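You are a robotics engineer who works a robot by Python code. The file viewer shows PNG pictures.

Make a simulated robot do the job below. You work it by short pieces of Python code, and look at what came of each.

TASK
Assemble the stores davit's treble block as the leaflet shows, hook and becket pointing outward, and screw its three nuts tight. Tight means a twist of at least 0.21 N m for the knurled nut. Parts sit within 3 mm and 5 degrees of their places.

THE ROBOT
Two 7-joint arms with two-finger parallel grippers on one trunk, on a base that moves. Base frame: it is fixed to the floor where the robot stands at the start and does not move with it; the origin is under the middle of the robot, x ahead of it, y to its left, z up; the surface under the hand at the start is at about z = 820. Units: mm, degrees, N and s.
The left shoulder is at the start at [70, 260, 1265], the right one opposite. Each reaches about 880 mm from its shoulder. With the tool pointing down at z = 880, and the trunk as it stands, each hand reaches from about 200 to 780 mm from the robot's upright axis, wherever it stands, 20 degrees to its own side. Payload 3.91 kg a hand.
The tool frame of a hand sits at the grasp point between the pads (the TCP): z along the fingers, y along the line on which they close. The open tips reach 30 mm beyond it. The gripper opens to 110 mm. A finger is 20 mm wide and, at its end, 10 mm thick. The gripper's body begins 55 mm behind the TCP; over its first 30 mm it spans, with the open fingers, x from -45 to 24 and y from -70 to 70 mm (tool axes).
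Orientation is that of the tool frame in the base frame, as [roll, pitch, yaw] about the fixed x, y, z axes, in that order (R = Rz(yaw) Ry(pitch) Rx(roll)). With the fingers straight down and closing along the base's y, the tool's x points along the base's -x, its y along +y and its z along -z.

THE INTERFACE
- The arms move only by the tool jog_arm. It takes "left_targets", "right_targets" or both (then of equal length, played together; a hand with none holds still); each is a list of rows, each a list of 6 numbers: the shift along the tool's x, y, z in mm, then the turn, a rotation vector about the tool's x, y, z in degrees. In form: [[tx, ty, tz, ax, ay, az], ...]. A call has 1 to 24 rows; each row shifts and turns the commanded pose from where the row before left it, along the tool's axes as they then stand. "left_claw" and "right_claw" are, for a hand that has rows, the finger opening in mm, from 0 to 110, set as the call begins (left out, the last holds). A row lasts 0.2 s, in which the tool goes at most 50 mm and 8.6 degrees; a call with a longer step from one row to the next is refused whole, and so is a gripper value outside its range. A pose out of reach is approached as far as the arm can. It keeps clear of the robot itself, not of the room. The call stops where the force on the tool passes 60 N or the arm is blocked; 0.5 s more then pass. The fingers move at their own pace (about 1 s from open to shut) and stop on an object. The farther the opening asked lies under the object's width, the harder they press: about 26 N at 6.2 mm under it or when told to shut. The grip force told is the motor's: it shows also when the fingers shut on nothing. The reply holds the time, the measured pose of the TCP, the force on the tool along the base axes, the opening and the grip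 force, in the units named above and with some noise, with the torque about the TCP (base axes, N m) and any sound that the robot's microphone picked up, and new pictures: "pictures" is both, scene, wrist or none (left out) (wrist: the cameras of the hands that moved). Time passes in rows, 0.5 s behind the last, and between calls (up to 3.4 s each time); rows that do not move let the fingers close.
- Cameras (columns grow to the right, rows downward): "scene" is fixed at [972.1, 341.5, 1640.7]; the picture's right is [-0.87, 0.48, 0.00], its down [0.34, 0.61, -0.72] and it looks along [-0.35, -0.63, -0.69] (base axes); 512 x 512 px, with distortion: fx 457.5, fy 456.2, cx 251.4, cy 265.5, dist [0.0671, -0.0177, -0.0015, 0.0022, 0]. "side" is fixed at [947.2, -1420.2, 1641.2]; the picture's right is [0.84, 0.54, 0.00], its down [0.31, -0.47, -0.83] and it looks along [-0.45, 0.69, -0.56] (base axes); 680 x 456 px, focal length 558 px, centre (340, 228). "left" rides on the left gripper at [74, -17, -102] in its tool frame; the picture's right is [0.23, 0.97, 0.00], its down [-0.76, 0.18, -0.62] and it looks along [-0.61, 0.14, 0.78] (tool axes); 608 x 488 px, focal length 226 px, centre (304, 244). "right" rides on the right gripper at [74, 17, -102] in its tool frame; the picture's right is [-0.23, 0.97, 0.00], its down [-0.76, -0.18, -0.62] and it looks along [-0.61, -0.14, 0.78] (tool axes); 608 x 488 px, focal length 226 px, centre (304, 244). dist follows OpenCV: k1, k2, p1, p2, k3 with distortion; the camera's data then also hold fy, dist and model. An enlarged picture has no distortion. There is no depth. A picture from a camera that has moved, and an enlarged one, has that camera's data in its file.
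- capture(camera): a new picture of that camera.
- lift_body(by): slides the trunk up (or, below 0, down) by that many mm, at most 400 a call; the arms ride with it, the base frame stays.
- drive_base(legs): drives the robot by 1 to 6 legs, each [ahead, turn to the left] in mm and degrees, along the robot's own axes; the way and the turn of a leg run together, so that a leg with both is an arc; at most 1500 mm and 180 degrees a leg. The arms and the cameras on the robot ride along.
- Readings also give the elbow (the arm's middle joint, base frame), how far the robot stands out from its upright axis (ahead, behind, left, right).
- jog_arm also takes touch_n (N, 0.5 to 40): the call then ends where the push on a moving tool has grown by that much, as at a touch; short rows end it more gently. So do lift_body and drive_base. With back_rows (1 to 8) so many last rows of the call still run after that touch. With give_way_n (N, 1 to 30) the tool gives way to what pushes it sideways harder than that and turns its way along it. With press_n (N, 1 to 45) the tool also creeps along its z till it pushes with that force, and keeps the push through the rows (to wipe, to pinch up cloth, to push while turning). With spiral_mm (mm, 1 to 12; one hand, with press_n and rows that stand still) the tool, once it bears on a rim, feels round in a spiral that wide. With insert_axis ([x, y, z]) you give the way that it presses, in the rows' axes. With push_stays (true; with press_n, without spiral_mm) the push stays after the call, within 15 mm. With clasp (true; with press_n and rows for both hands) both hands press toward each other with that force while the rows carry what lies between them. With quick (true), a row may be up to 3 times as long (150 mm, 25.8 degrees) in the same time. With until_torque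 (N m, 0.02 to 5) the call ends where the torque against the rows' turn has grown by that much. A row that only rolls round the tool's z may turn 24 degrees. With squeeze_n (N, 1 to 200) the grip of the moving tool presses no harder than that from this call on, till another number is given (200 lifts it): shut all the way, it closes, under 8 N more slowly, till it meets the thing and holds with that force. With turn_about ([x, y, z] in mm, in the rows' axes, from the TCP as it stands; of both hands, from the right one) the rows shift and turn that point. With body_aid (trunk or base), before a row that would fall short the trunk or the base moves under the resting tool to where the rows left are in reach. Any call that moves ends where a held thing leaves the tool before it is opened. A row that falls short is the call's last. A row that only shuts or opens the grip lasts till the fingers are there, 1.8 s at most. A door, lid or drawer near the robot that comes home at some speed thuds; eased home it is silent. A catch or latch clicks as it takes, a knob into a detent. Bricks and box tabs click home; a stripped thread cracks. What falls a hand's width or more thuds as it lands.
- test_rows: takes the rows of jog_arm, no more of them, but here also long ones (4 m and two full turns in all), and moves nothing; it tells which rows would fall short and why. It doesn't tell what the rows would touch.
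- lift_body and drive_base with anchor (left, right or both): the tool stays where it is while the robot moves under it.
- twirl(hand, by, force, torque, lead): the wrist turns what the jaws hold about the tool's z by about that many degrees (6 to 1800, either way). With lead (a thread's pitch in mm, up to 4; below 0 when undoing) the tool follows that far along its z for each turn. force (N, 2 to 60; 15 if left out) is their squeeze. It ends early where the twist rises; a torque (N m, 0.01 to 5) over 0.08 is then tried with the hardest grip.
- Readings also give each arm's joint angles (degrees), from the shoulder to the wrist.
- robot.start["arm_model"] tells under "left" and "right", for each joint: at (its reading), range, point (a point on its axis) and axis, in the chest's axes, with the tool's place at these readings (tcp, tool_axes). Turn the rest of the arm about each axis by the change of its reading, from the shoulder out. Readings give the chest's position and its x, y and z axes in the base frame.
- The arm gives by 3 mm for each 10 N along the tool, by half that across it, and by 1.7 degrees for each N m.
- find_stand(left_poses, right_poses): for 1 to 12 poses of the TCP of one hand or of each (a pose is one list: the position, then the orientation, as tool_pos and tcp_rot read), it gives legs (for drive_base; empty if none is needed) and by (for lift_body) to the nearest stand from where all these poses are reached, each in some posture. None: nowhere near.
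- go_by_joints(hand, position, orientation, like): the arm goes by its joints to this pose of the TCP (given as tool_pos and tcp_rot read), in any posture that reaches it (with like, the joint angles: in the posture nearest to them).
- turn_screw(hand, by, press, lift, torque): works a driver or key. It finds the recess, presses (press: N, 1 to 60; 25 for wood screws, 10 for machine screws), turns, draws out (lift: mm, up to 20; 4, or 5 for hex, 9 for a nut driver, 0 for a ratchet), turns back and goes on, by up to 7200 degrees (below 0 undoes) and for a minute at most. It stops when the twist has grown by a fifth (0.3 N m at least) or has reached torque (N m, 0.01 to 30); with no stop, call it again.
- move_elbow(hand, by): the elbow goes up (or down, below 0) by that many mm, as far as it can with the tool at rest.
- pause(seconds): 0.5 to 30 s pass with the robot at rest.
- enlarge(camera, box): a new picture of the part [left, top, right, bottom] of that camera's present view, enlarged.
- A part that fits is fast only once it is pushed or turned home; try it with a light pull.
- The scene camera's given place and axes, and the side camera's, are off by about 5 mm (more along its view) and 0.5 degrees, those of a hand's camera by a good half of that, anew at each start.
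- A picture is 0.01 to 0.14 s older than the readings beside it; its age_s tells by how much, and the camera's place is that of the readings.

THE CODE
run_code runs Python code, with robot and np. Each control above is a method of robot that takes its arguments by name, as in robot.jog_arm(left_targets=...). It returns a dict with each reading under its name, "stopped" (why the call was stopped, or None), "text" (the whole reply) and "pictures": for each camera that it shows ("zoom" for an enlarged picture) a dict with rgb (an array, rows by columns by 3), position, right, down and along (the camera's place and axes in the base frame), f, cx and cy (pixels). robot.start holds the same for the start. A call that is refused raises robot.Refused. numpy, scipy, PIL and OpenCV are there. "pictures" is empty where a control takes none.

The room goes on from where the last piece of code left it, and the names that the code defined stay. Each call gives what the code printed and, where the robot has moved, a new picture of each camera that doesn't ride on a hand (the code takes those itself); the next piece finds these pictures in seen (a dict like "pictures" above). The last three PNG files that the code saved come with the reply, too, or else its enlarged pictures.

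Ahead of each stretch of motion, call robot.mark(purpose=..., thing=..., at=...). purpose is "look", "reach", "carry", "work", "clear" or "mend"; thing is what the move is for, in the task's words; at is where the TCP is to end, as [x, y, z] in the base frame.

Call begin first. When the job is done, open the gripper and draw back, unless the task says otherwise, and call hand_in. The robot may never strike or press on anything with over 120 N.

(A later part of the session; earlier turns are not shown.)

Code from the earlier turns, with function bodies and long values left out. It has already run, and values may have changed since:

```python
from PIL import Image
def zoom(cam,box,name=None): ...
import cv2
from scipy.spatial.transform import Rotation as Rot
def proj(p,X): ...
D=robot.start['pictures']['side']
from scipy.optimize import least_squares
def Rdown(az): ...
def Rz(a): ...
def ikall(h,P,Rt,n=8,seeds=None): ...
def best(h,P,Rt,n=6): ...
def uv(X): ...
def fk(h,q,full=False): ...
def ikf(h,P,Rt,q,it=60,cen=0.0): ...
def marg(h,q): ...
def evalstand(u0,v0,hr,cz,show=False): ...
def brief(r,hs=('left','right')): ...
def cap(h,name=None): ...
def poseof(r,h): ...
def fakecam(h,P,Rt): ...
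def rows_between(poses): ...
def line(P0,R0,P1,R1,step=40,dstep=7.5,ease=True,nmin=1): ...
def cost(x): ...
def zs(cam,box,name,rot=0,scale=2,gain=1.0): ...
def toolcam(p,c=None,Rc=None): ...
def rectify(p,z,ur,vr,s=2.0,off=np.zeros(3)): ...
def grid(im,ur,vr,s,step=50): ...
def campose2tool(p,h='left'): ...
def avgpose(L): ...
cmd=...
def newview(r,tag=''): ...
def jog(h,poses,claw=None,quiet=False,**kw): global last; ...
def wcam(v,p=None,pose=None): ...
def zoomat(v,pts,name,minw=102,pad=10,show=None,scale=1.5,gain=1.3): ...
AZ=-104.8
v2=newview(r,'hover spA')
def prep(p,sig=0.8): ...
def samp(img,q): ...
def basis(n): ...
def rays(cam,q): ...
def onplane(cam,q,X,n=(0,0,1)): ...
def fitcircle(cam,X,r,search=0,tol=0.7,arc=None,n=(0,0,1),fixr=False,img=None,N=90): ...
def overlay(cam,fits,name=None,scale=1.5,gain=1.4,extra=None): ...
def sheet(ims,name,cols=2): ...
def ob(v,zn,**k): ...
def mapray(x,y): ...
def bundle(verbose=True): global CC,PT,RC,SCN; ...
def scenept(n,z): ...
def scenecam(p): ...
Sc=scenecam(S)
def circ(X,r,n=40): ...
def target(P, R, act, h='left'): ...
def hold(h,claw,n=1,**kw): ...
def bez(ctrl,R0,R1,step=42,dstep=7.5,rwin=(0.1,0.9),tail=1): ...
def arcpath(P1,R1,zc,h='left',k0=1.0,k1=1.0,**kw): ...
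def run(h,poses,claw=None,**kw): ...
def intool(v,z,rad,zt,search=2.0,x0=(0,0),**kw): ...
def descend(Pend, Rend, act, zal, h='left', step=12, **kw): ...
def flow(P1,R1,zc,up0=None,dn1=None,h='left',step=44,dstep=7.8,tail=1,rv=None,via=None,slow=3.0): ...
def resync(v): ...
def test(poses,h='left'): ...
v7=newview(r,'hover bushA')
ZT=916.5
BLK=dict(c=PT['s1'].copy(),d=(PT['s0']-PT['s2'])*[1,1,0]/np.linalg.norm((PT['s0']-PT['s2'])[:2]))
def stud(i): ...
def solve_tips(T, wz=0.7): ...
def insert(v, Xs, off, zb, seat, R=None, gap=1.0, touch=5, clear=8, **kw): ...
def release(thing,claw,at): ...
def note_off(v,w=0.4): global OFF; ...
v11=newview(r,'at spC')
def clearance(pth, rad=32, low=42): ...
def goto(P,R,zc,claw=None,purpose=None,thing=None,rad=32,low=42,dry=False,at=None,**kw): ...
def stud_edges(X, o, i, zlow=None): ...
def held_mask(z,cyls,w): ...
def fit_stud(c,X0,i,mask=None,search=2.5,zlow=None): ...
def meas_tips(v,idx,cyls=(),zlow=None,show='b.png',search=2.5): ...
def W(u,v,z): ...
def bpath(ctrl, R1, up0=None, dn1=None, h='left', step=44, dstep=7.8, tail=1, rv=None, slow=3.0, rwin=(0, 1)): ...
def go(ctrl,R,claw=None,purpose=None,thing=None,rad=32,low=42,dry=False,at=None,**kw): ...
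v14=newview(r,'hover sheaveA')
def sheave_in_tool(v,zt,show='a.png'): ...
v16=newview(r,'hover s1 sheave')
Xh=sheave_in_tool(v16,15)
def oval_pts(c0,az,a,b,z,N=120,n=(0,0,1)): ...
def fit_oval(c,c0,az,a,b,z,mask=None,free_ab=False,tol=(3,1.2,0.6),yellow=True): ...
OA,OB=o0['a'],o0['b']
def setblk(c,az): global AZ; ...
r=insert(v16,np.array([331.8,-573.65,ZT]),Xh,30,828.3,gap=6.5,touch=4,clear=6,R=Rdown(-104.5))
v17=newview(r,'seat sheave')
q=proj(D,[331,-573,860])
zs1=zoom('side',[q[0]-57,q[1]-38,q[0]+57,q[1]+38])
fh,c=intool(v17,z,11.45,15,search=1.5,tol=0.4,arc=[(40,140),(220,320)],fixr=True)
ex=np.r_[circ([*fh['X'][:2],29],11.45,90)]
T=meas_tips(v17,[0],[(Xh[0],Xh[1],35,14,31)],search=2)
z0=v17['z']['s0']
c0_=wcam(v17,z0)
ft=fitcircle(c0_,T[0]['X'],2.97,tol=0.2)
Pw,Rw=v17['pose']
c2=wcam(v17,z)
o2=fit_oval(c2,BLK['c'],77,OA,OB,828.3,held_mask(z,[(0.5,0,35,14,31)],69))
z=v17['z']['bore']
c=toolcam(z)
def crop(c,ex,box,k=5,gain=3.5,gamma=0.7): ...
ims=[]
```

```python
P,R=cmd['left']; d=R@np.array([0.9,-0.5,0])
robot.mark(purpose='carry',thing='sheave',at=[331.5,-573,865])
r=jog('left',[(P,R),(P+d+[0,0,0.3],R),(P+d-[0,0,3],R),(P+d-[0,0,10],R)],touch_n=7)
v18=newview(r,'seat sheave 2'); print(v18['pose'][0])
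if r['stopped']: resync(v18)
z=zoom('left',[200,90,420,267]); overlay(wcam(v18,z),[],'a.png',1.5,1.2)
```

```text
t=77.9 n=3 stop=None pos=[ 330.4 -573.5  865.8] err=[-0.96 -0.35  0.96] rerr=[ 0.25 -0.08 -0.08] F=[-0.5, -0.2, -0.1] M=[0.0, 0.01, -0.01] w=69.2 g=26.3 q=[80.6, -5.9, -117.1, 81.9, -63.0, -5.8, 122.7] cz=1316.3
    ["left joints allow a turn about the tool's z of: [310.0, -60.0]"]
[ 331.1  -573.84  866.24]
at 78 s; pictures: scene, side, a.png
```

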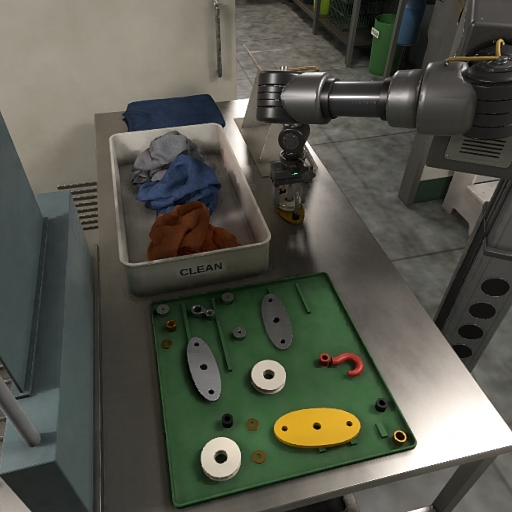

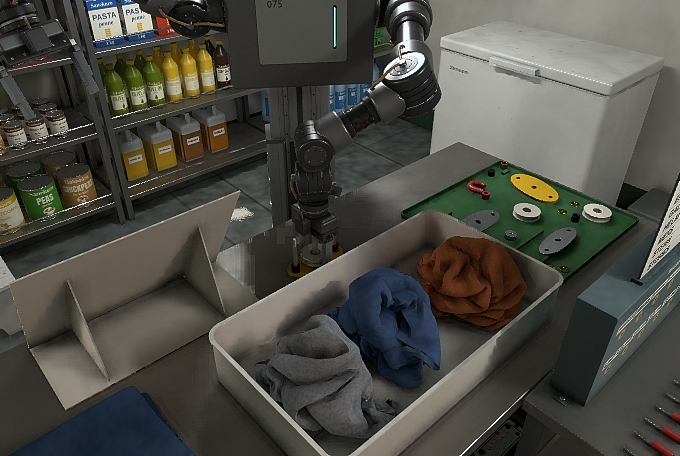

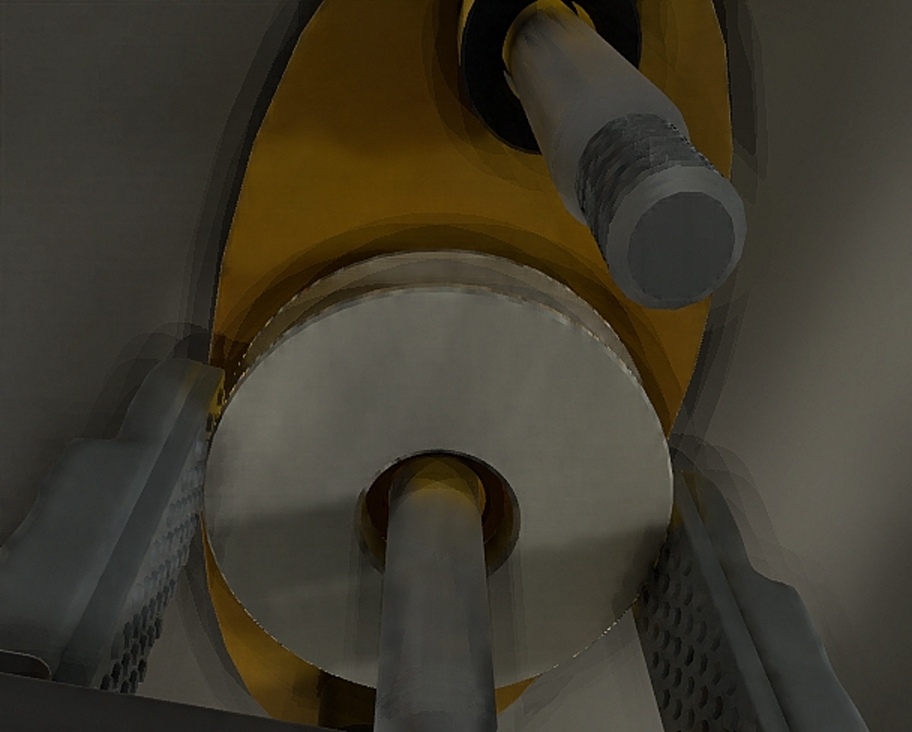

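```python
sheet([np.clip(z['rgb']*1.5,0,255).astype(np.uint8) for z in (v7['z']['plate'],v7['z']['plate2'],v14['z']['plate'],v14['z']['hook'])],'a.png')
q=proj(Sc,[594,-213,835]); zs2=zoom('scene',[q[0]-43,q[1]-43,q[0]+43,q[1]+43]); Image.fromarray(np.clip(zs2['rgb']*1.5,0,255).astype(np.uint8)).resize((900,900),Image.LANCZOS).save('b.png')
q=proj(D,[700,-160,835]); zs1=zoom('side',[q[0]-75,q[1]-50,q[0]+75,q[1]+50]); Image.fromarray(np.clip(zs1['rgb']*1.5,0,255).astype(np.uint8)).resize((1224,821),Image.LANCZOS).save('c.png')
```

```text
at 78 s; pictures: a.png, b.png, c.png
```

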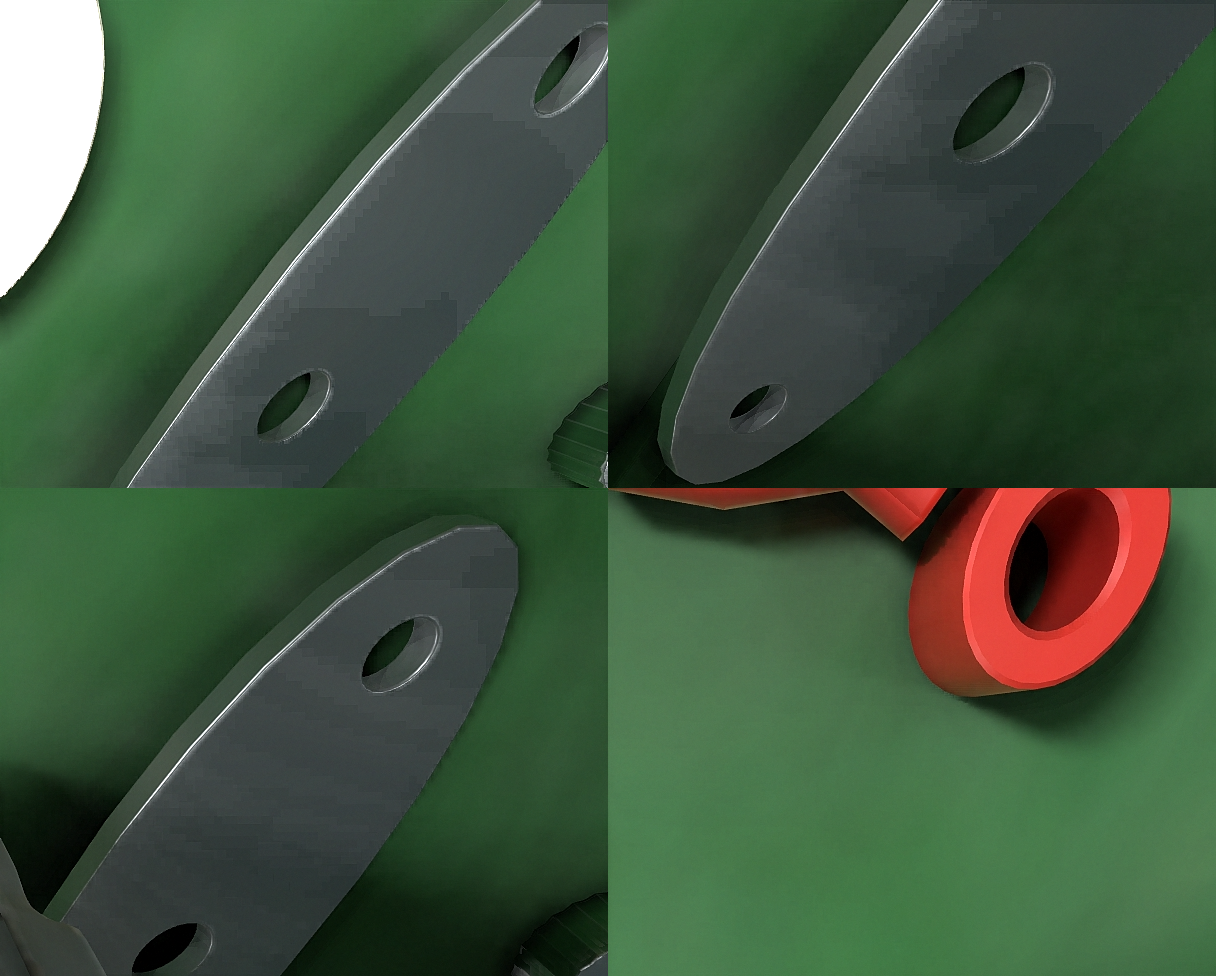

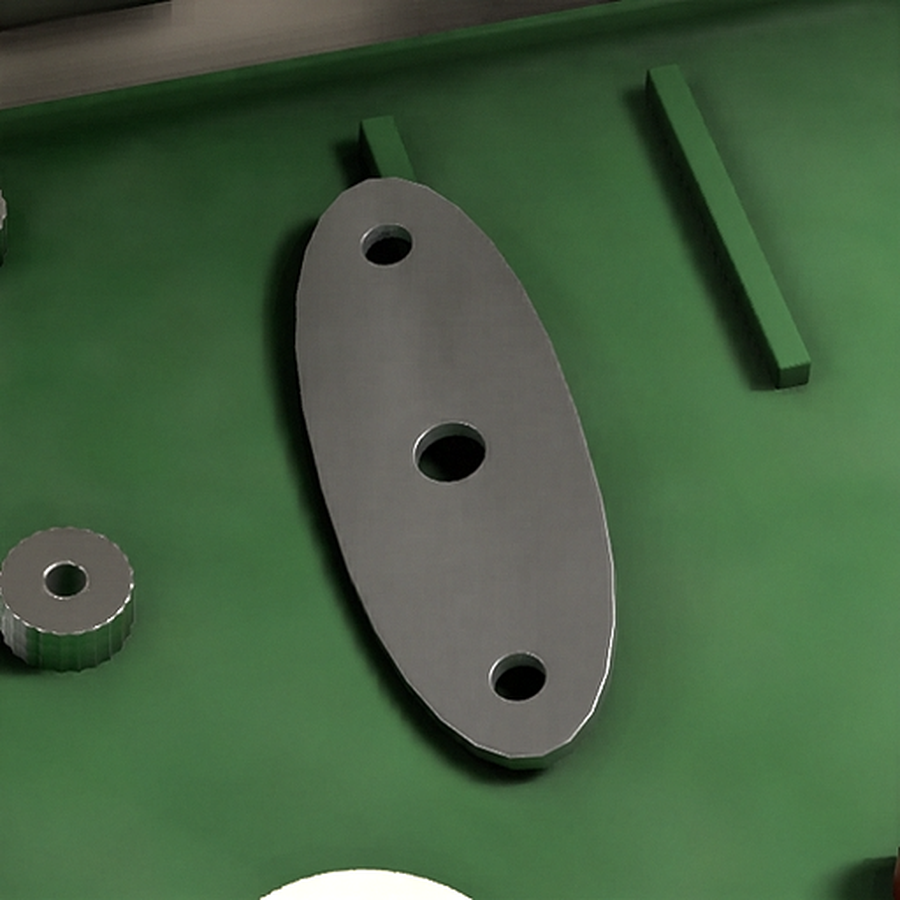

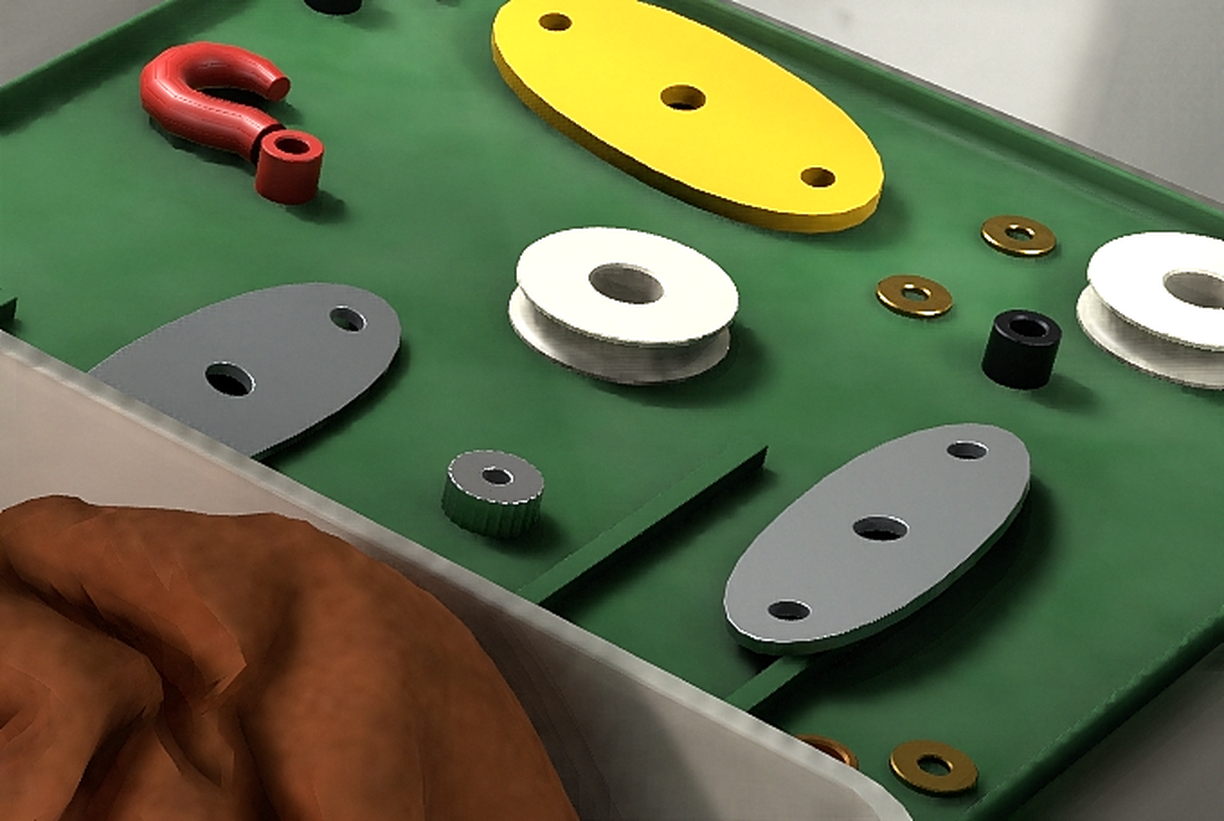

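```python
def plate_model(a,b,r1,r2,NV=32):
    t=np.arange(NV+1)*2*np.pi/NV; Vx=np.c_[a*np.cos(t),b*np.sin(t),0*t]; P=[];T=[];K=[]
    for i in range(NV):
        d=Vx[i+1]-Vx[i]
        for s in (0.2,0.4,0.6,0.8): P.append(Vx[i]+d*s); T.append(d/np.linalg.norm(d)); K.append(0)
    aa=np.radians(np.arange(0,360,10))
    for x0,r_,k in ((60,r1,1),(0,r2,2),(-60,r1,3)):
        P+=list(np.c_[x0+r_*np.cos(aa),r_*np.sin(aa),0*aa]); T+=list(np.c_[-np.sin(aa),np.cos(aa),0*aa]); K+=[k]*len(aa)
    return np.array(P),np.array(T),np.array(K)
def Rpl(x): return Rot.from_euler('ZYX',x[3:6],degrees=True).as_matrix()   # yaw, pitch, roll
def fit_plate(cams,x0,dims,masks=None,free=False,tols=(2.5,1.2,0.6,0.35),R0=np.eye(3),prior=None,verbose=True):
    x=np.r_[x0,dims].astype(float); imgs=[prep(c) for c in cams]; masks=masks or [None]*len(cams)
    def world(y):
        P,T,K=plate_model(*(y[6:] if free else dims)); R=R0@Rpl(y); return y[:3]+P@R.T,T@R.T,K
    for tol in tols:
        P,T,K=world(x); data=[]
        for c,img,m in zip(cams,imgs,masks):
            q=proj(c,P); tq=proj(c,P+0.3*T)-q; nq=np.c_[tq[:,1],-tq[:,0]]; nq/=np.linalg.norm(nq,axis=1)[:,None]
            px=np.linalg.norm(P-c['position'],axis=1)/c['f']; rr=np.linspace(-1,1,31)[None]*np.maximum(tol/px,2)[:,None]
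            i1,k1=samp(img,q[:,None]+nq[:,None]*(rr+0.9)[...,None]); i0,k0=samp(img,q[:,None]+nq[:,None]*(rr-0.9)[...,None])
            G=np.linalg.norm(i1-i0,axis=-1)*(1-0.35*np.linspace(-1,1,31)**2); j=G.argmax(1); ok=(j>0)&(j<30)&(G.max(1)>5)&k1.all(1)&(((P-c['position'])@c['along'])>20)
            e=q+nq*rr[np.arange(len(j)),j][:,None]
            if m is not None: ok&=m[np.clip(e[:,1].astype(int),0,m.shape[0]-1),np.clip(e[:,0].astype(int),0,m.shape[1]-1)]==0
            data.append((c,ok,e[ok],nq[ok],np.maximum(px[ok],0.1)))
        def res(y):
            P,_,_=world(y); out=[((proj(c,P[ok])-e)*n).sum(1)*px/np.maximum(px/0.15,1) for c,ok,e,n,px in data]
            if prior is not None: out.append((y[:6]-x0)/np.array(prior)*0.15)
            return np.concatenate(out)
        s=least_squares(res,x,loss='cauchy',f_scale=max(0.1,tol/4)); x=s.x
    fits=[];k=0
    for c,ok,e,n,px in data:
        rs=s.fun[k:k+len(e)];k+=len(e); fits.append(dict(X=x[:3],pts=e[np.abs(rs)<0.2]))
    if verbose: print('plate',x[:6],'dims',x[6:] if free else '', 'inl',[len(f['pts']) for f in fits],'of',[len(d[2]) for d in data])
    return x,fits,world(x)[0]
ob(v7,'plate',pA_c=(295,406)); ob(v7,'plate2',pA_c=(1004-608,113),pA_e=(759-608,408)); ob(v14,'plate',pA_w=(402,654-488)); ob(v11,'plateA',pA_w=(299,652-488))
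ob(v11,'plateB',pB_w=(328,149),pB_c=(171,424)); ob(v11,'plateB2',pB_c=(943-608,72),pB_e=(780-608,358),washC=(974-608,451))
bundle(False)
for k in ('pA_w','pA_c','pA_e','pB_w','pB_c','pB_e'): print(k,PT[k],uv(PT[k]))
cA=[wcam(v2,v2['z']['plate'],v2['adj']),wcam(v7,v7['z']['plate2'],v7['adj']),wcam(v14,v14['z']['plate'],v14['adj']),wcam(v11,v11['z']['plateA'],v11['adj']),scenecam(zs2)]
d=PT['pA_w']-PT['pA_e']; x0=np.r_[PT['pA_c'],np.degrees(np.arctan2(d[1],d[0])),-np.degrees(np.arcsin(d[2]/np.linalg.norm(d))),12]
xA,fA,PA=fit_plate(cA,x0,[80,30,5.8,7.8],free=True)
sheet([cv2.resize(overlay(c,[f],None,1,1.5,PA),(608,488)) for c,f in zip(cA,fA)],'a.png')
```

```text
pA_w [ 613.46 -155.79  833.55] [632.91  -4.96 833.55]
pA_c [ 594.79 -213.06  834.58] [628.45 -65.03 834.58]
pA_e [ 576.24 -270.35  835.89] [ 624.09 -125.09  835.89]
pB_w [ 801.68 -120.41  832.57] [807.26  74.29 832.57]
pB_c [ 790.73 -179.6   833.47] [810.74  14.2  833.47]
pB_e [ 780.   -239.4   833.89] [814.59 -46.44 833.89]
plate [ 594.55 -213.26  834.58   71.93    1.23   11.69] dims [80.51 29.93  5.76  7.82] inl [112, 100, 83, 82, 198] of [135, 118, 101, 92, 236]
at 78 s; pictures: a.png
```

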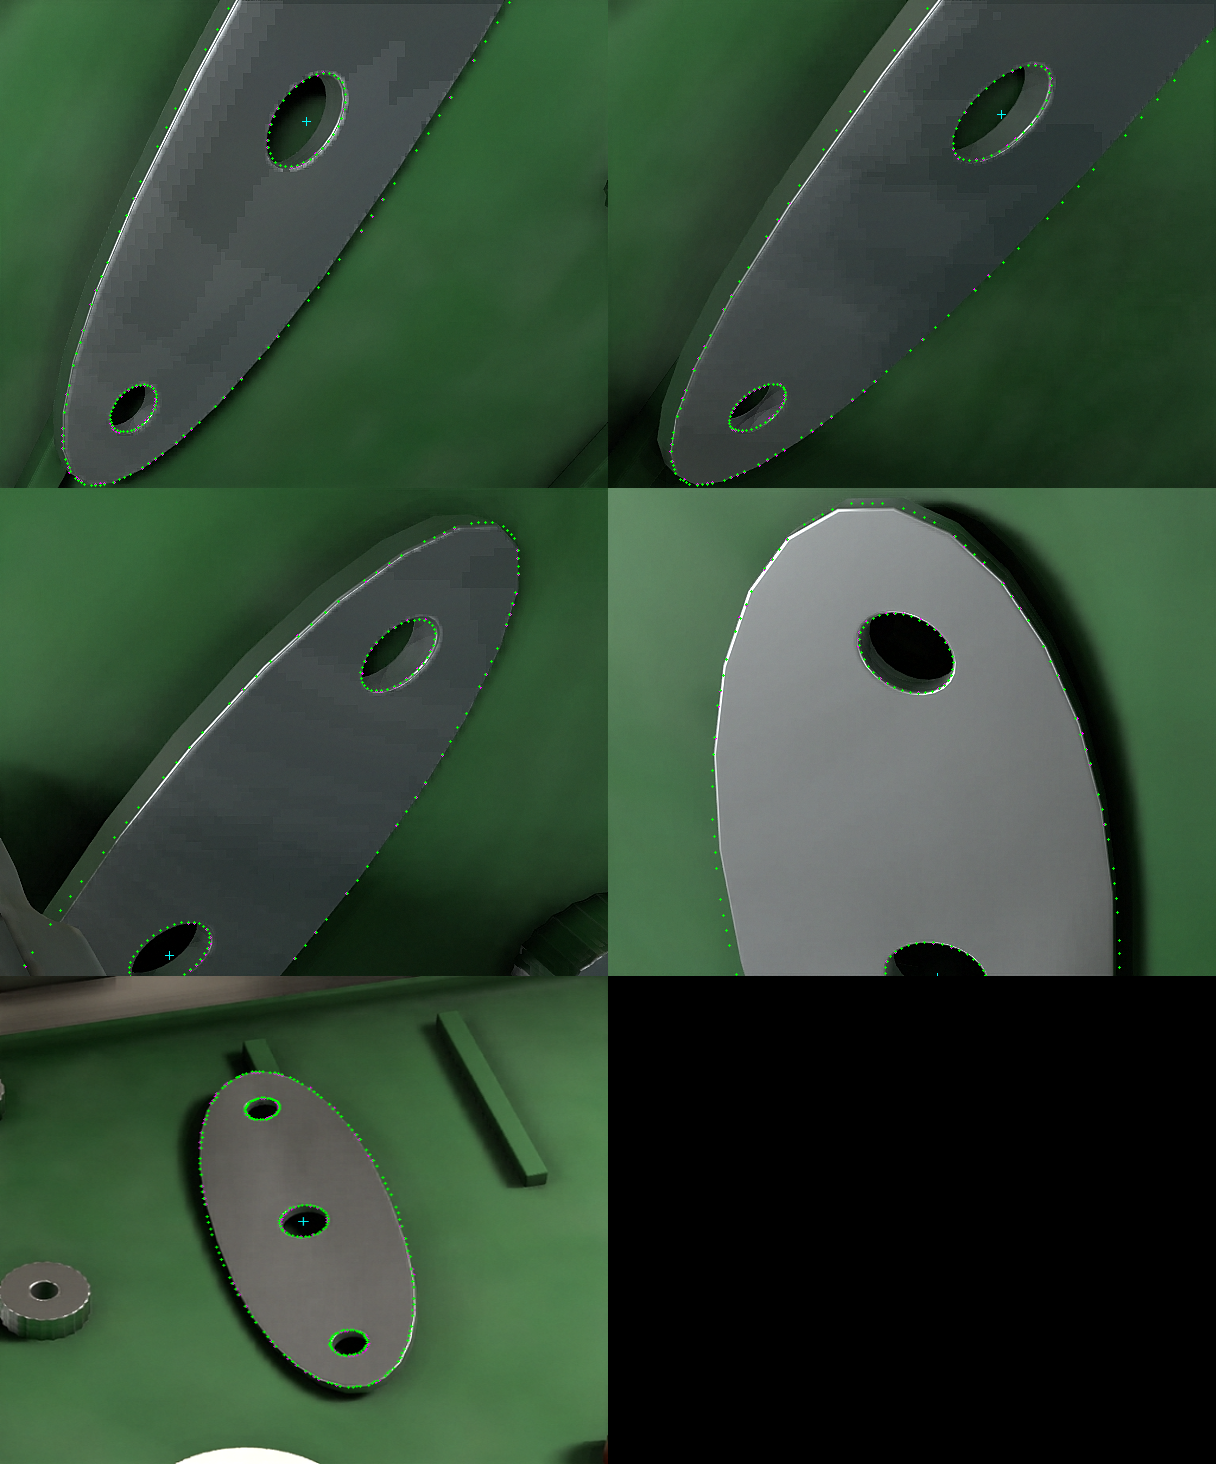

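```python
_pm=plate_model
for NV in (20,24,28,32):
  for b0 in (28.5,):
    plate_model=lambda a,b,r1,r2,NV=NV:_pm(a,b,r1,r2,NV)
    print(NV,b0,end=' '); xx,ff,PP_=fit_plate(cA,xA[:6],[80,b0,5.8,7.8],free=True,tols=(1.5,1.0,0.6,0.35))
    if NV==24: sheet([cv2.resize(overlay(c,[],None,1,1.5,PP_),(608,488)) for c,f in zip(cA[:4],ff)],'a.png')
```

```text
20 28.5 plate [ 594.53 -213.25  834.61   71.93    1.29   11.73] dims [81.09 30.01  5.77  7.83] inl [90, 80, 71, 71, 166] of [108, 101, 81, 79, 188]
24 28.5 plate [ 594.56 -213.24  834.65   71.96    1.3    11.72] dims [80.65 29.92  5.79  7.85] inl [88, 86, 77, 75, 174] of [116, 104, 91, 84, 202]
28 28.5 plate [ 594.54 -213.26  834.6    71.93    1.25   11.74] dims [80.48 30.    5.76  7.83] inl [105, 93, 79, 77, 184] of [125, 110, 98, 85, 219]
32 28.5 plate [ 594.54 -213.26  834.58   71.94    1.24   11.7 ] dims [80.43 29.96  5.76  7.83] inl [108, 101, 84, 83, 199] of [135, 118, 101, 93, 236]
at 78 s; pictures: a.png
```

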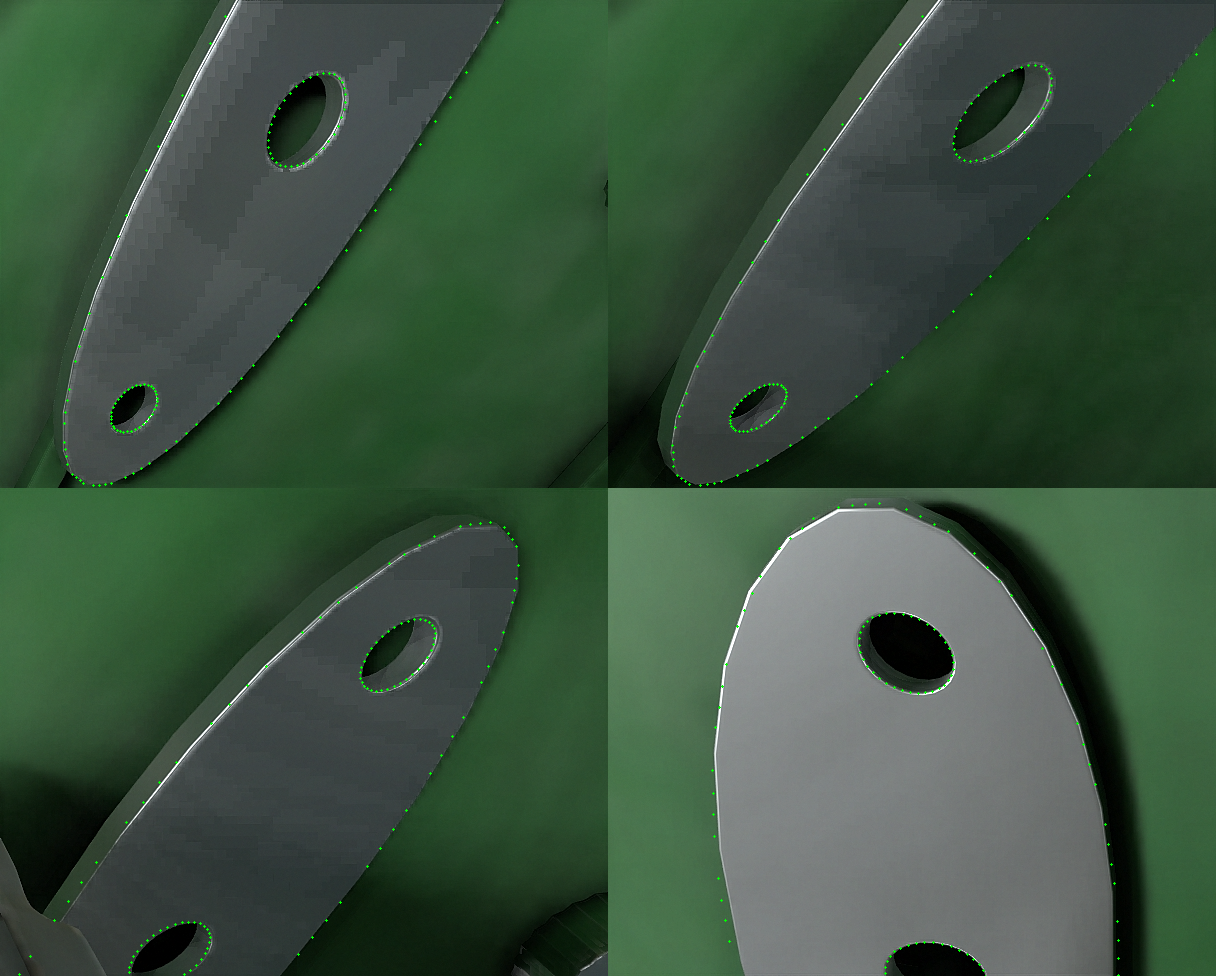

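```python
plate_model=lambda a,b,r1,r2:_pm(a,b,r1,r2,32)
def rect_plane(c,X,R,xr=(-90,90),yr=(-45,45),s=6,gain=1.6):
    xs=np.arange(xr[0],xr[1],1/s)+0.5/s; ys=np.arange(yr[1],yr[0],-1/s)-0.5/s; xx,yy=np.meshgrid(xs,ys)
    Pw=X+xx[...,None]*R[:,0]+yy[...,None]*R[:,1]; q=proj(c,Pw.reshape(-1,3)).reshape(*xx.shape,2).astype(np.float32)-0.5
    im=np.clip(cv2.remap(c['rgb'],q[...,0],q[...,1],cv2.INTER_CUBIC)*gain,0,255).astype(np.uint8)
    return im,(lambda p:(int((p[0]-xr[0])*s),int((yr[1]-p[1])*s)))
ims=[]
for c in (cA[0],cA[3],cA[4]):
    im,to=rect_plane(c,xA[:3],Rpl(xA),yr=(-36,36))
    for p_ in plate_model(80,30,5.8,7.8)[0]: cv2.circle(im,to(p_),1,(255,0,0),-1)
    ims.append(im)
sheet(ims,'a.png',1)
```

```text
at 78 s; pictures: a.png
```

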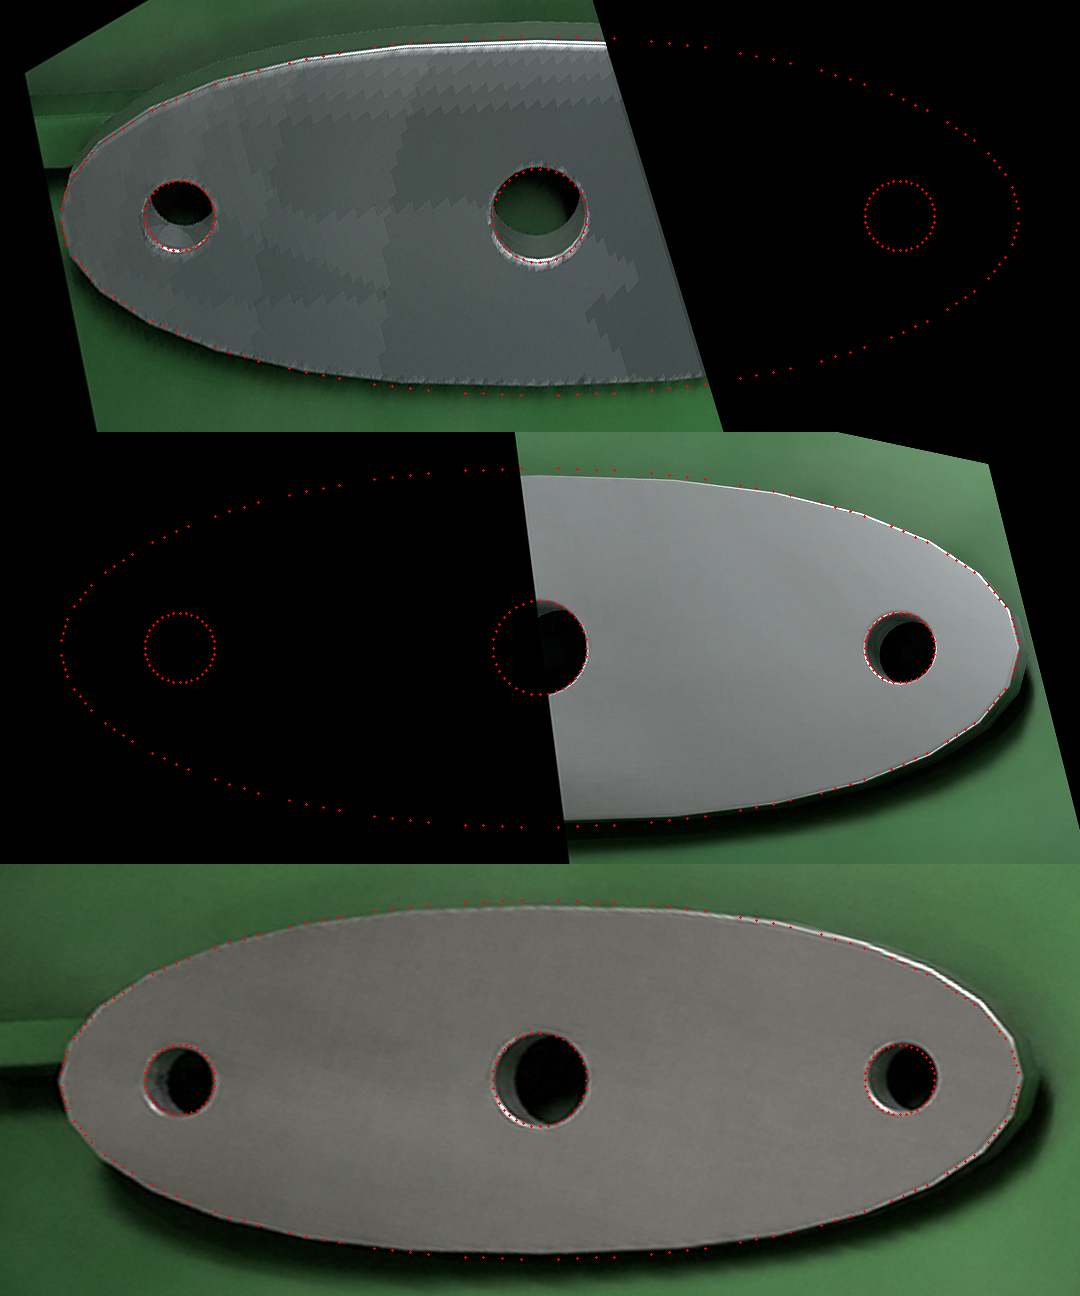

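```python
def plate_model(a,b,r1,r2,NV=28):
    t=np.arange(NV+1)*2*np.pi/NV; Vx=np.c_[a*np.sign(np.cos(t))*np.abs(np.cos(t))**0.85,b*np.sin(t),0*t]; P=[];T=[];K=[]
    for i in range(NV):
        d=Vx[i+1]-Vx[i]; n=max(3,int(np.linalg.norm(d)/2.5))
        for s in (np.arange(n)+0.5)/n: P.append(Vx[i]+d*s); T.append(d/np.linalg.norm(d)); K.append(0)
    aa=np.radians(np.arange(0,360,10))
    for x0,r_,k in ((60,r1,1),(0,r2,2),(-60,r1,3)):
        P+=list(np.c_[x0+r_*np.cos(aa),r_*np.sin(aa),0*aa]); T+=list(np.c_[-np.sin(aa),np.cos(aa),0*aa]); K+=[k]*len(aa)
    return np.array(P),np.array(T),np.array(K)
_pm2=plate_model; _cnt=[max(3,int(x/2.5)) for x in np.linalg.norm(np.diff(np.c_[80*np.sign(np.cos(np.arange(29)*2*np.pi/28))*np.abs(np.cos(np.arange(29)*2*np.pi/28))**0.85,30*np.sin(np.arange(29)*2*np.pi/28)],axis=0),axis=1)]
_t=np.arange(29)*2*np.pi/28; _V=np.c_[np.sign(np.cos(_t))*np.abs(np.cos(_t))**0.85,np.sin(_t),0*_t]
_P=np.concatenate([_V[i]+np.outer((np.arange(n)+0.5)/n,_V[i+1]-_V[i]) for i,n in enumerate(_cnt)]); _T=np.concatenate([np.tile(_V[i+1]-_V[i],(n,1)) for i,n in enumerate(_cnt)])
_aa=np.radians(np.arange(0,360,10)); _C=np.c_[np.cos(_aa),np.sin(_aa),0*_aa]; _CT=np.c_[-np.sin(_aa),np.cos(_aa),0*_aa]
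def plate_model(a,b,r1,r2):
    T=_T*[a,b,0]
    return np.r_[_P*[a,b,0],_C*r1+[60,0,0],_C*r2,_C*r1-[60,0,0]],np.r_[T/np.linalg.norm(T,axis=1)[:,None],_CT,_CT,_CT],np.r_[[0]*len(_P),[1]*36,[2]*36,[3]*36]
xA,fA,PA=fit_plate(cA,xA[:6],[80,28.8,5.8,7.8],free=True,tols=(1.2,0.6,0.35)); GD=xA[6:]
def Rgrip(x,roll=None):  # tool axes for a plate pose: tool x along the plate, tool z against its normal
    y=np.array(x[:6],float)
    if roll is not None: y[5]=roll
    return Rpl(y)@np.diag([1.,-1,-1])
RgA=Rgrip(xA,8); print(RgA*100)
def grip_point(x,Rg,b,floor=824.3,w=62):
    # TCP on the tool axis through the plate's middle with the lower finger's outer corner on the floor
    c=x[:3]-Rpl(x)[:,2]*2; low=min((Rg@np.array([sx*10,sy*(w/2+10),30]))[2] for sx in (1,-1) for sy in (1,-1))
    s=(floor-low-c[2])/Rg[2,2]; return c+Rg[:,2]*s
GA=grip_point(xA,RgA,28.8); print(GA)
hovA=GA-RgA[:,2]*28
ctrl=[W(475,-340,975),W(560,-200,985),hovA-RgA[:,2]*45,hovA]
pth=go(ctrl,RgA,up0=952,low=31,rad=52,dry=True); print(np.array([uv(p[0]) for p in pth]))
```

```text
plate [ 594.53 -213.33  834.56   71.9     1.24   11.48] dims [80.05 28.89  5.73  7.84] inl [117, 126, 102, 114, 214] of [138, 141, 116, 118, 237]
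[[ 31.06  94.03 -13.9 ]
 [ 95.03 -31.05   2.28]
 [ -2.17 -13.91 -99.  ]]
[ 597.97 -213.87  859.92]
rows 18 clear(basket,studs,tray) (-2, 2, 28) every row is in reach
[[ 458.51 -477.56  864.84]
 [ 458.51 -477.56  878.85]
 [ 458.51 -477.56  905.21]
 [ 458.51 -477.56  943.8 ]
 [ 462.55 -450.53  969.41]
 [ 470.47 -408.66  974.29]
 [ 480.68 -367.    976.08]
 [ 494.2  -326.29  977.51]
 [ 511.46 -287.01  978.58]
 [ 531.54 -249.08  977.87]
 [ 553.14 -212.16  974.3 ]
 [ 575.04 -175.89  967.43]
 [ 596.49 -140.21  957.01]
 [ 615.43 -107.99  942.95]
 [ 628.69  -84.22  926.62]
 [ 635.56  -70.12  909.23]
 [ 636.83  -65.24  894.9 ]
 [ 636.21  -64.74  887.89]
 [ 636.21  -64.74  887.89]]
at 78 s; pictures: scene, side
```

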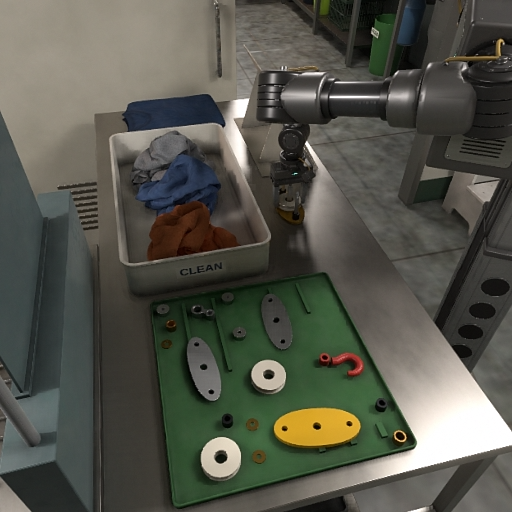

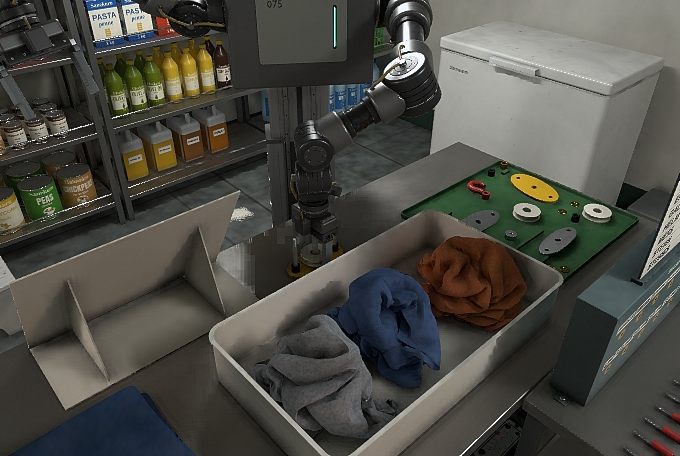

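```python
OFF=np.array([-0.4,-0.2,0.6])
release('sheave',79,[331,-574,960])
ctrl=[W(475,-340,990),W(570,-190,995),hovA-RgA[:,2]*55,hovA]
r=go(ctrl,RgA,up0=957,low=31,rad=50,purpose='reach',thing='grey plate',at=GA)
v19=newview(r,'hover plateA'); note_off(v19)
z=zoom('left',[195,35,425,220]); v19['z']['plate']=z; z2_=zoom('left',[235,150,385,270]); v19['z']['plate2']=z2_
def body_mask(z,w):
    m=held_mask(z,[],w); c=toolcam(z); k=z['f']/226.4
    poly=np.array([[90,298],[135,243],[470,295],[510,350],[510,488],[90,488]],float); poly[:,1]-=2
    cv2.fillPoly(m,[((poly-[304,244])*k+[z['cx'],z['cy']]).astype(np.int32)],1); return m
cs=[wcam(v19,z),wcam(v19,z2_)]
x19,ff,PP_=fit_plate(cs,xA[:6],GD,[body_mask(z,79),body_mask(z2_,79)],tols=(3,1.5,0.7,0.35),prior=[3,3,1.0,2,0.5,0.7])
sheet([overlay(c,[f],None,1,1.3) for c,f in zip(cs,ff)],'a.png')
q=proj(D,[331,-573,860]); zs1=zoom('side',[q[0]-57,q[1]-38,q[0]+57,q[1]+38]); Image.fromarray(np.clip(zs1['rgb']*1.5,0,255).astype(np.uint8)).save('b.png')
```

```text
rows 18 clear(basket,studs,tray) (12, 7, 29) every row is in reach
t=82.5 n=18 stop=None pos=[ 601.1 -214.4  888.8] err=[-1.16 -0.09  1.76] rerr=[ 0.33 -0.11  0.1 ] F=[-1.0, 0.3, 0.9] M=[0.04, 0.03, -0.01] w=79.2 g=0.0 q=[86.1, 64.7, -121.7, 111.6, -58.5, -5.9, 74.2] cz=1310.5
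    ["left joints allow a turn about the tool's z of: [250.0, -100.0]"]
plate [ 594.54 -214.07  834.96   72.29    1.43   11.46] dims  inl [153, 160] of [158, 160]
at 83 s; pictures: scene, side, a.png, b.png
```

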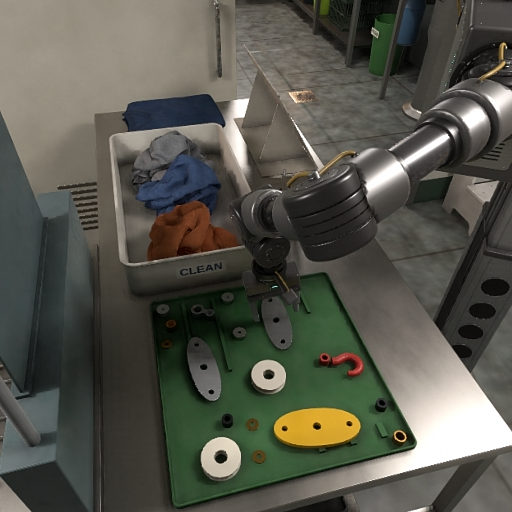

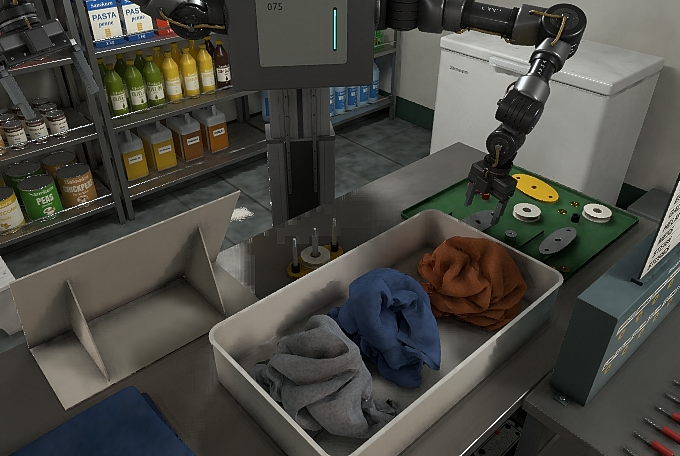

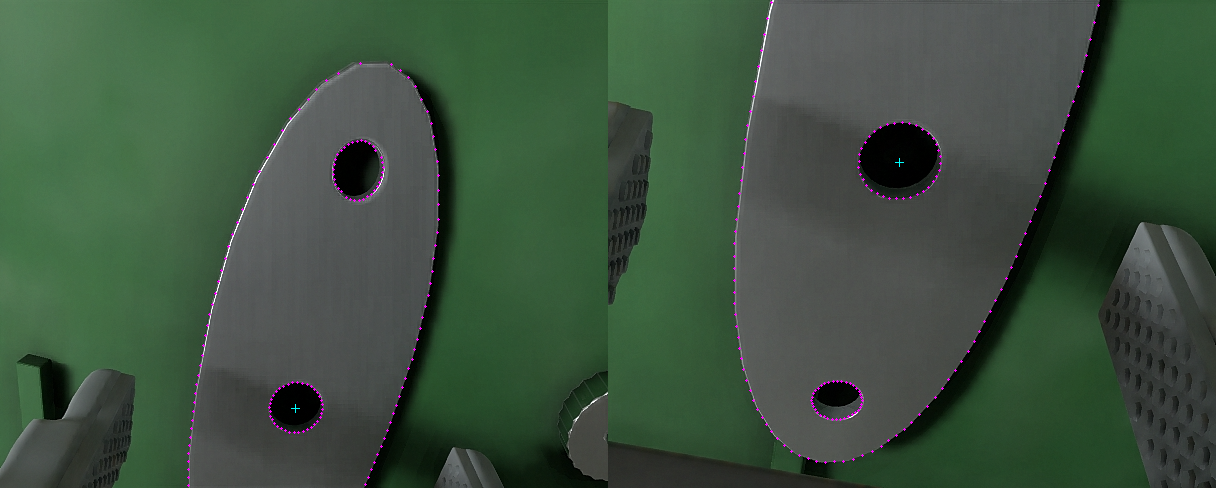

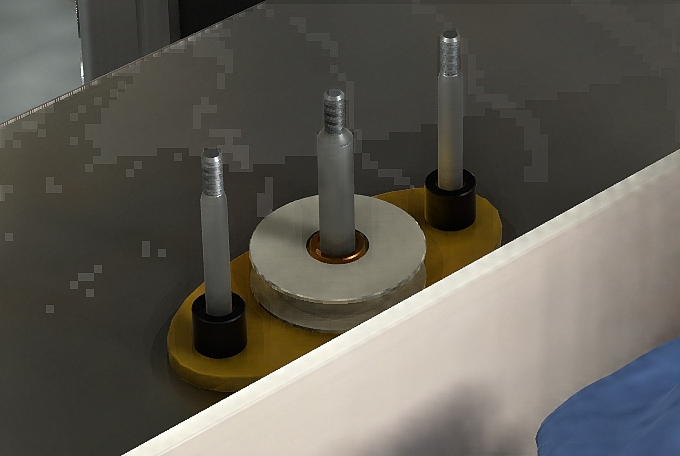

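```python
SIDE1=zs1
RgA=Rgrip(x19,8); GA=grip_point(x19,RgA,28.8,floor=824.3+(x19[2]-xA[2])*0.7,w=63)
Pe,Re=target(GA+RgA[:,2]*1.2,RgA,v19['pose']); Pm_=Pe-RgA[:,2]*18
r=jog('left',line(*cmd['left'],Pm_,Re,step=6,ease=False)+line(Pm_,Re,Pe,Re,step=9,ease=False)[1:],claw=63,touch_n=3)
v20=newview(r,'at plateA'); print(v20['pose'][0],GA)
if r['stopped']:
    P,R=cmd['left']; a=R[:,2]; cmd['left']=(P+a*((v20['pose'][0]-P)@a),R)
def plate_in_tool(v,x0,dims,show='a.png',prior=[3,3,3,3,3,4]):
    zs_=[zoom('left',[190,30,440,231]),zoom('left',[235,160,375,272])]; v['z']['h1'],v['z']['h2']=zs_
    cs=[]
    for z in zs_: c=toolcam(z); c['rgb']=z['rgb']; cs.append(c)
    x,ff,PP_=fit_plate(cs,x0,dims,[body_mask(z,v['w']) for z in zs_],tols=(3,1.5,0.7,0.35),prior=prior,R0=np.diag([1.,-1,-1]))
    sheet([overlay(c,[f],None,1,1.3) for c,f in zip(cs,ff)],show); return x[:6]
def to_tool(x,pose):
    P,R=pose; Rr=np.diag([1.,-1,-1])@R.T@Rpl(x); return np.r_[R.T@(x[:3]-P),Rot.from_matrix(Rr).as_euler('ZYX',degrees=True)]
xt=plate_in_tool(v20,to_tool(x19,v20['pose']),GD)
```

```text
t=84.7 n=5 stop=stopped in row 5 (left hand): the force on the tool changed by as much as was asked; the commanded pose now lies on the row's line, as far along as the tool got pos=[ 597.7 -215.2  859.8] err=[-1.41 -0.61  3.54] rerr=[ 0.34 -0.02  0.  ] F=[-0.3, 0.5, 0.4] M=[-0.02, 0.02, 0.01] w=63.1 g=0.0 q=[81.4, 63.0, -121.7, 108.3, -54.2, -7.3, 72.2] cz=1310.5
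    ["left joints allow a turn about the tool's z of: [240.0, -100.0]", "stopped in row 5 (left hand): the force on the tool changed by as much as was asked; the commanded pose now lies on the row's line, as far along as the tool got"]
[ 598.08 -215.07  860.65] [ 598.01 -214.52  860.3 ]
plate [ 0.87 -0.65 26.15  0.19  0.07  3.38] dims  inl [147, 100] of [150, 103]
at 85 s; pictures: scene, side, a.png
```

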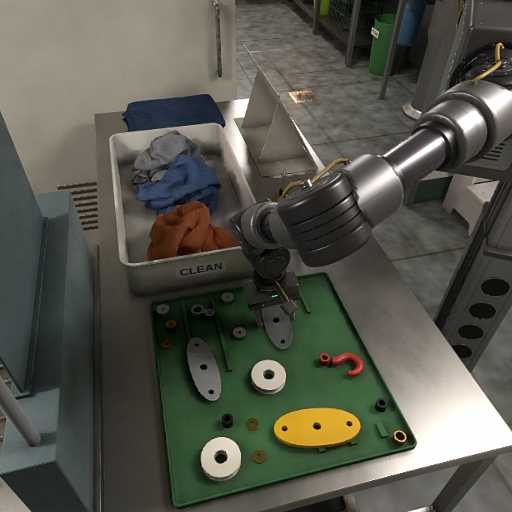

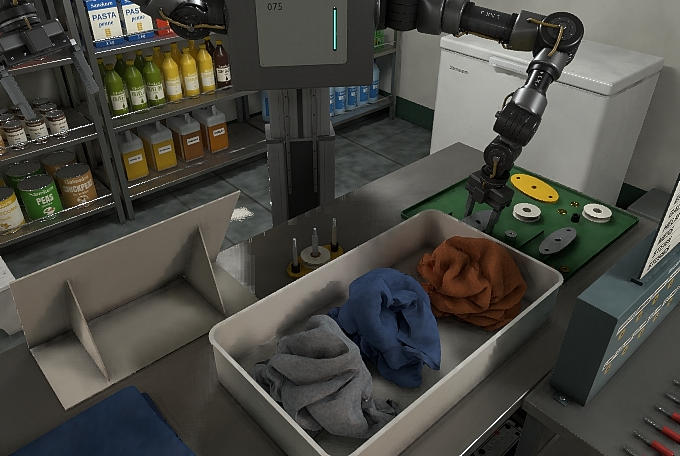

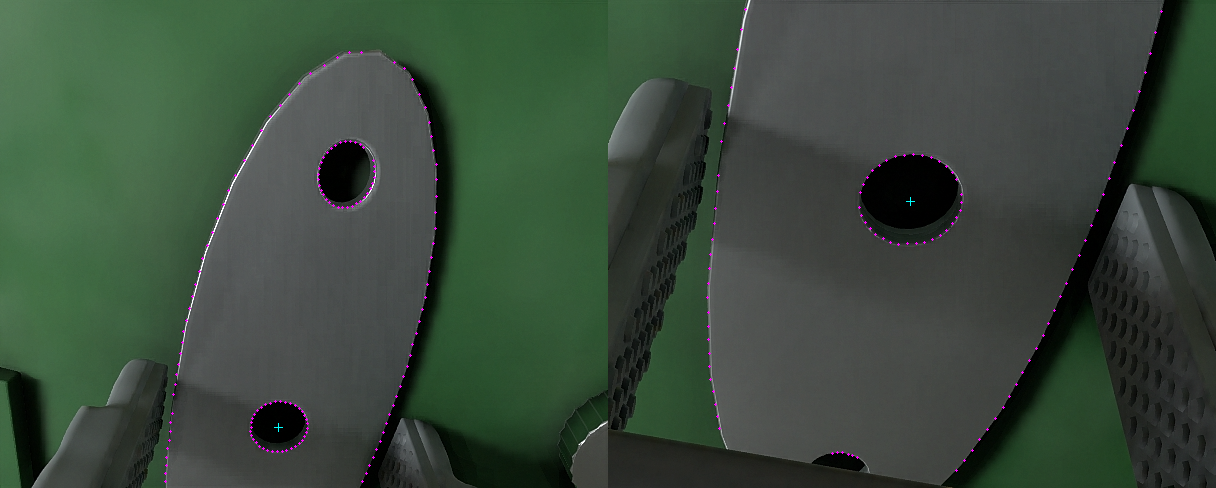

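```python
P,R=cmd['left']; P2=P+R[:,2]*1.0
r=jog('left',[(P,R),(P2,R),(P2,R),(P2,R),(P2,R)],claw=0)
v21=newview(r,'grip plateA'); xt=plate_in_tool(v21,xt,GD)
```

```text
t=85.6 n=4 stop=None pos=[ 597.8 -215.3  859.7] err=[-1.76 -0.67  0.26] rerr=[ 0.19 -0.18  0.01] F=[2.2, -0.1, 2.8] M=[-0.01, 0.02, -0.02] w=57.6 g=26.6 q=[81.3, 63.1, -121.6, 108.4, -54.0, -7.6, 72.3] cz=1310.5
    ["left joints allow a turn about the tool's z of: [240.0, -100.0]"]
plate [ 1.01  0.08 26.04  0.26  0.02  3.17] dims  inl [126, 82] of [131, 84]
at 86 s; pictures: scene, side, a.png
```

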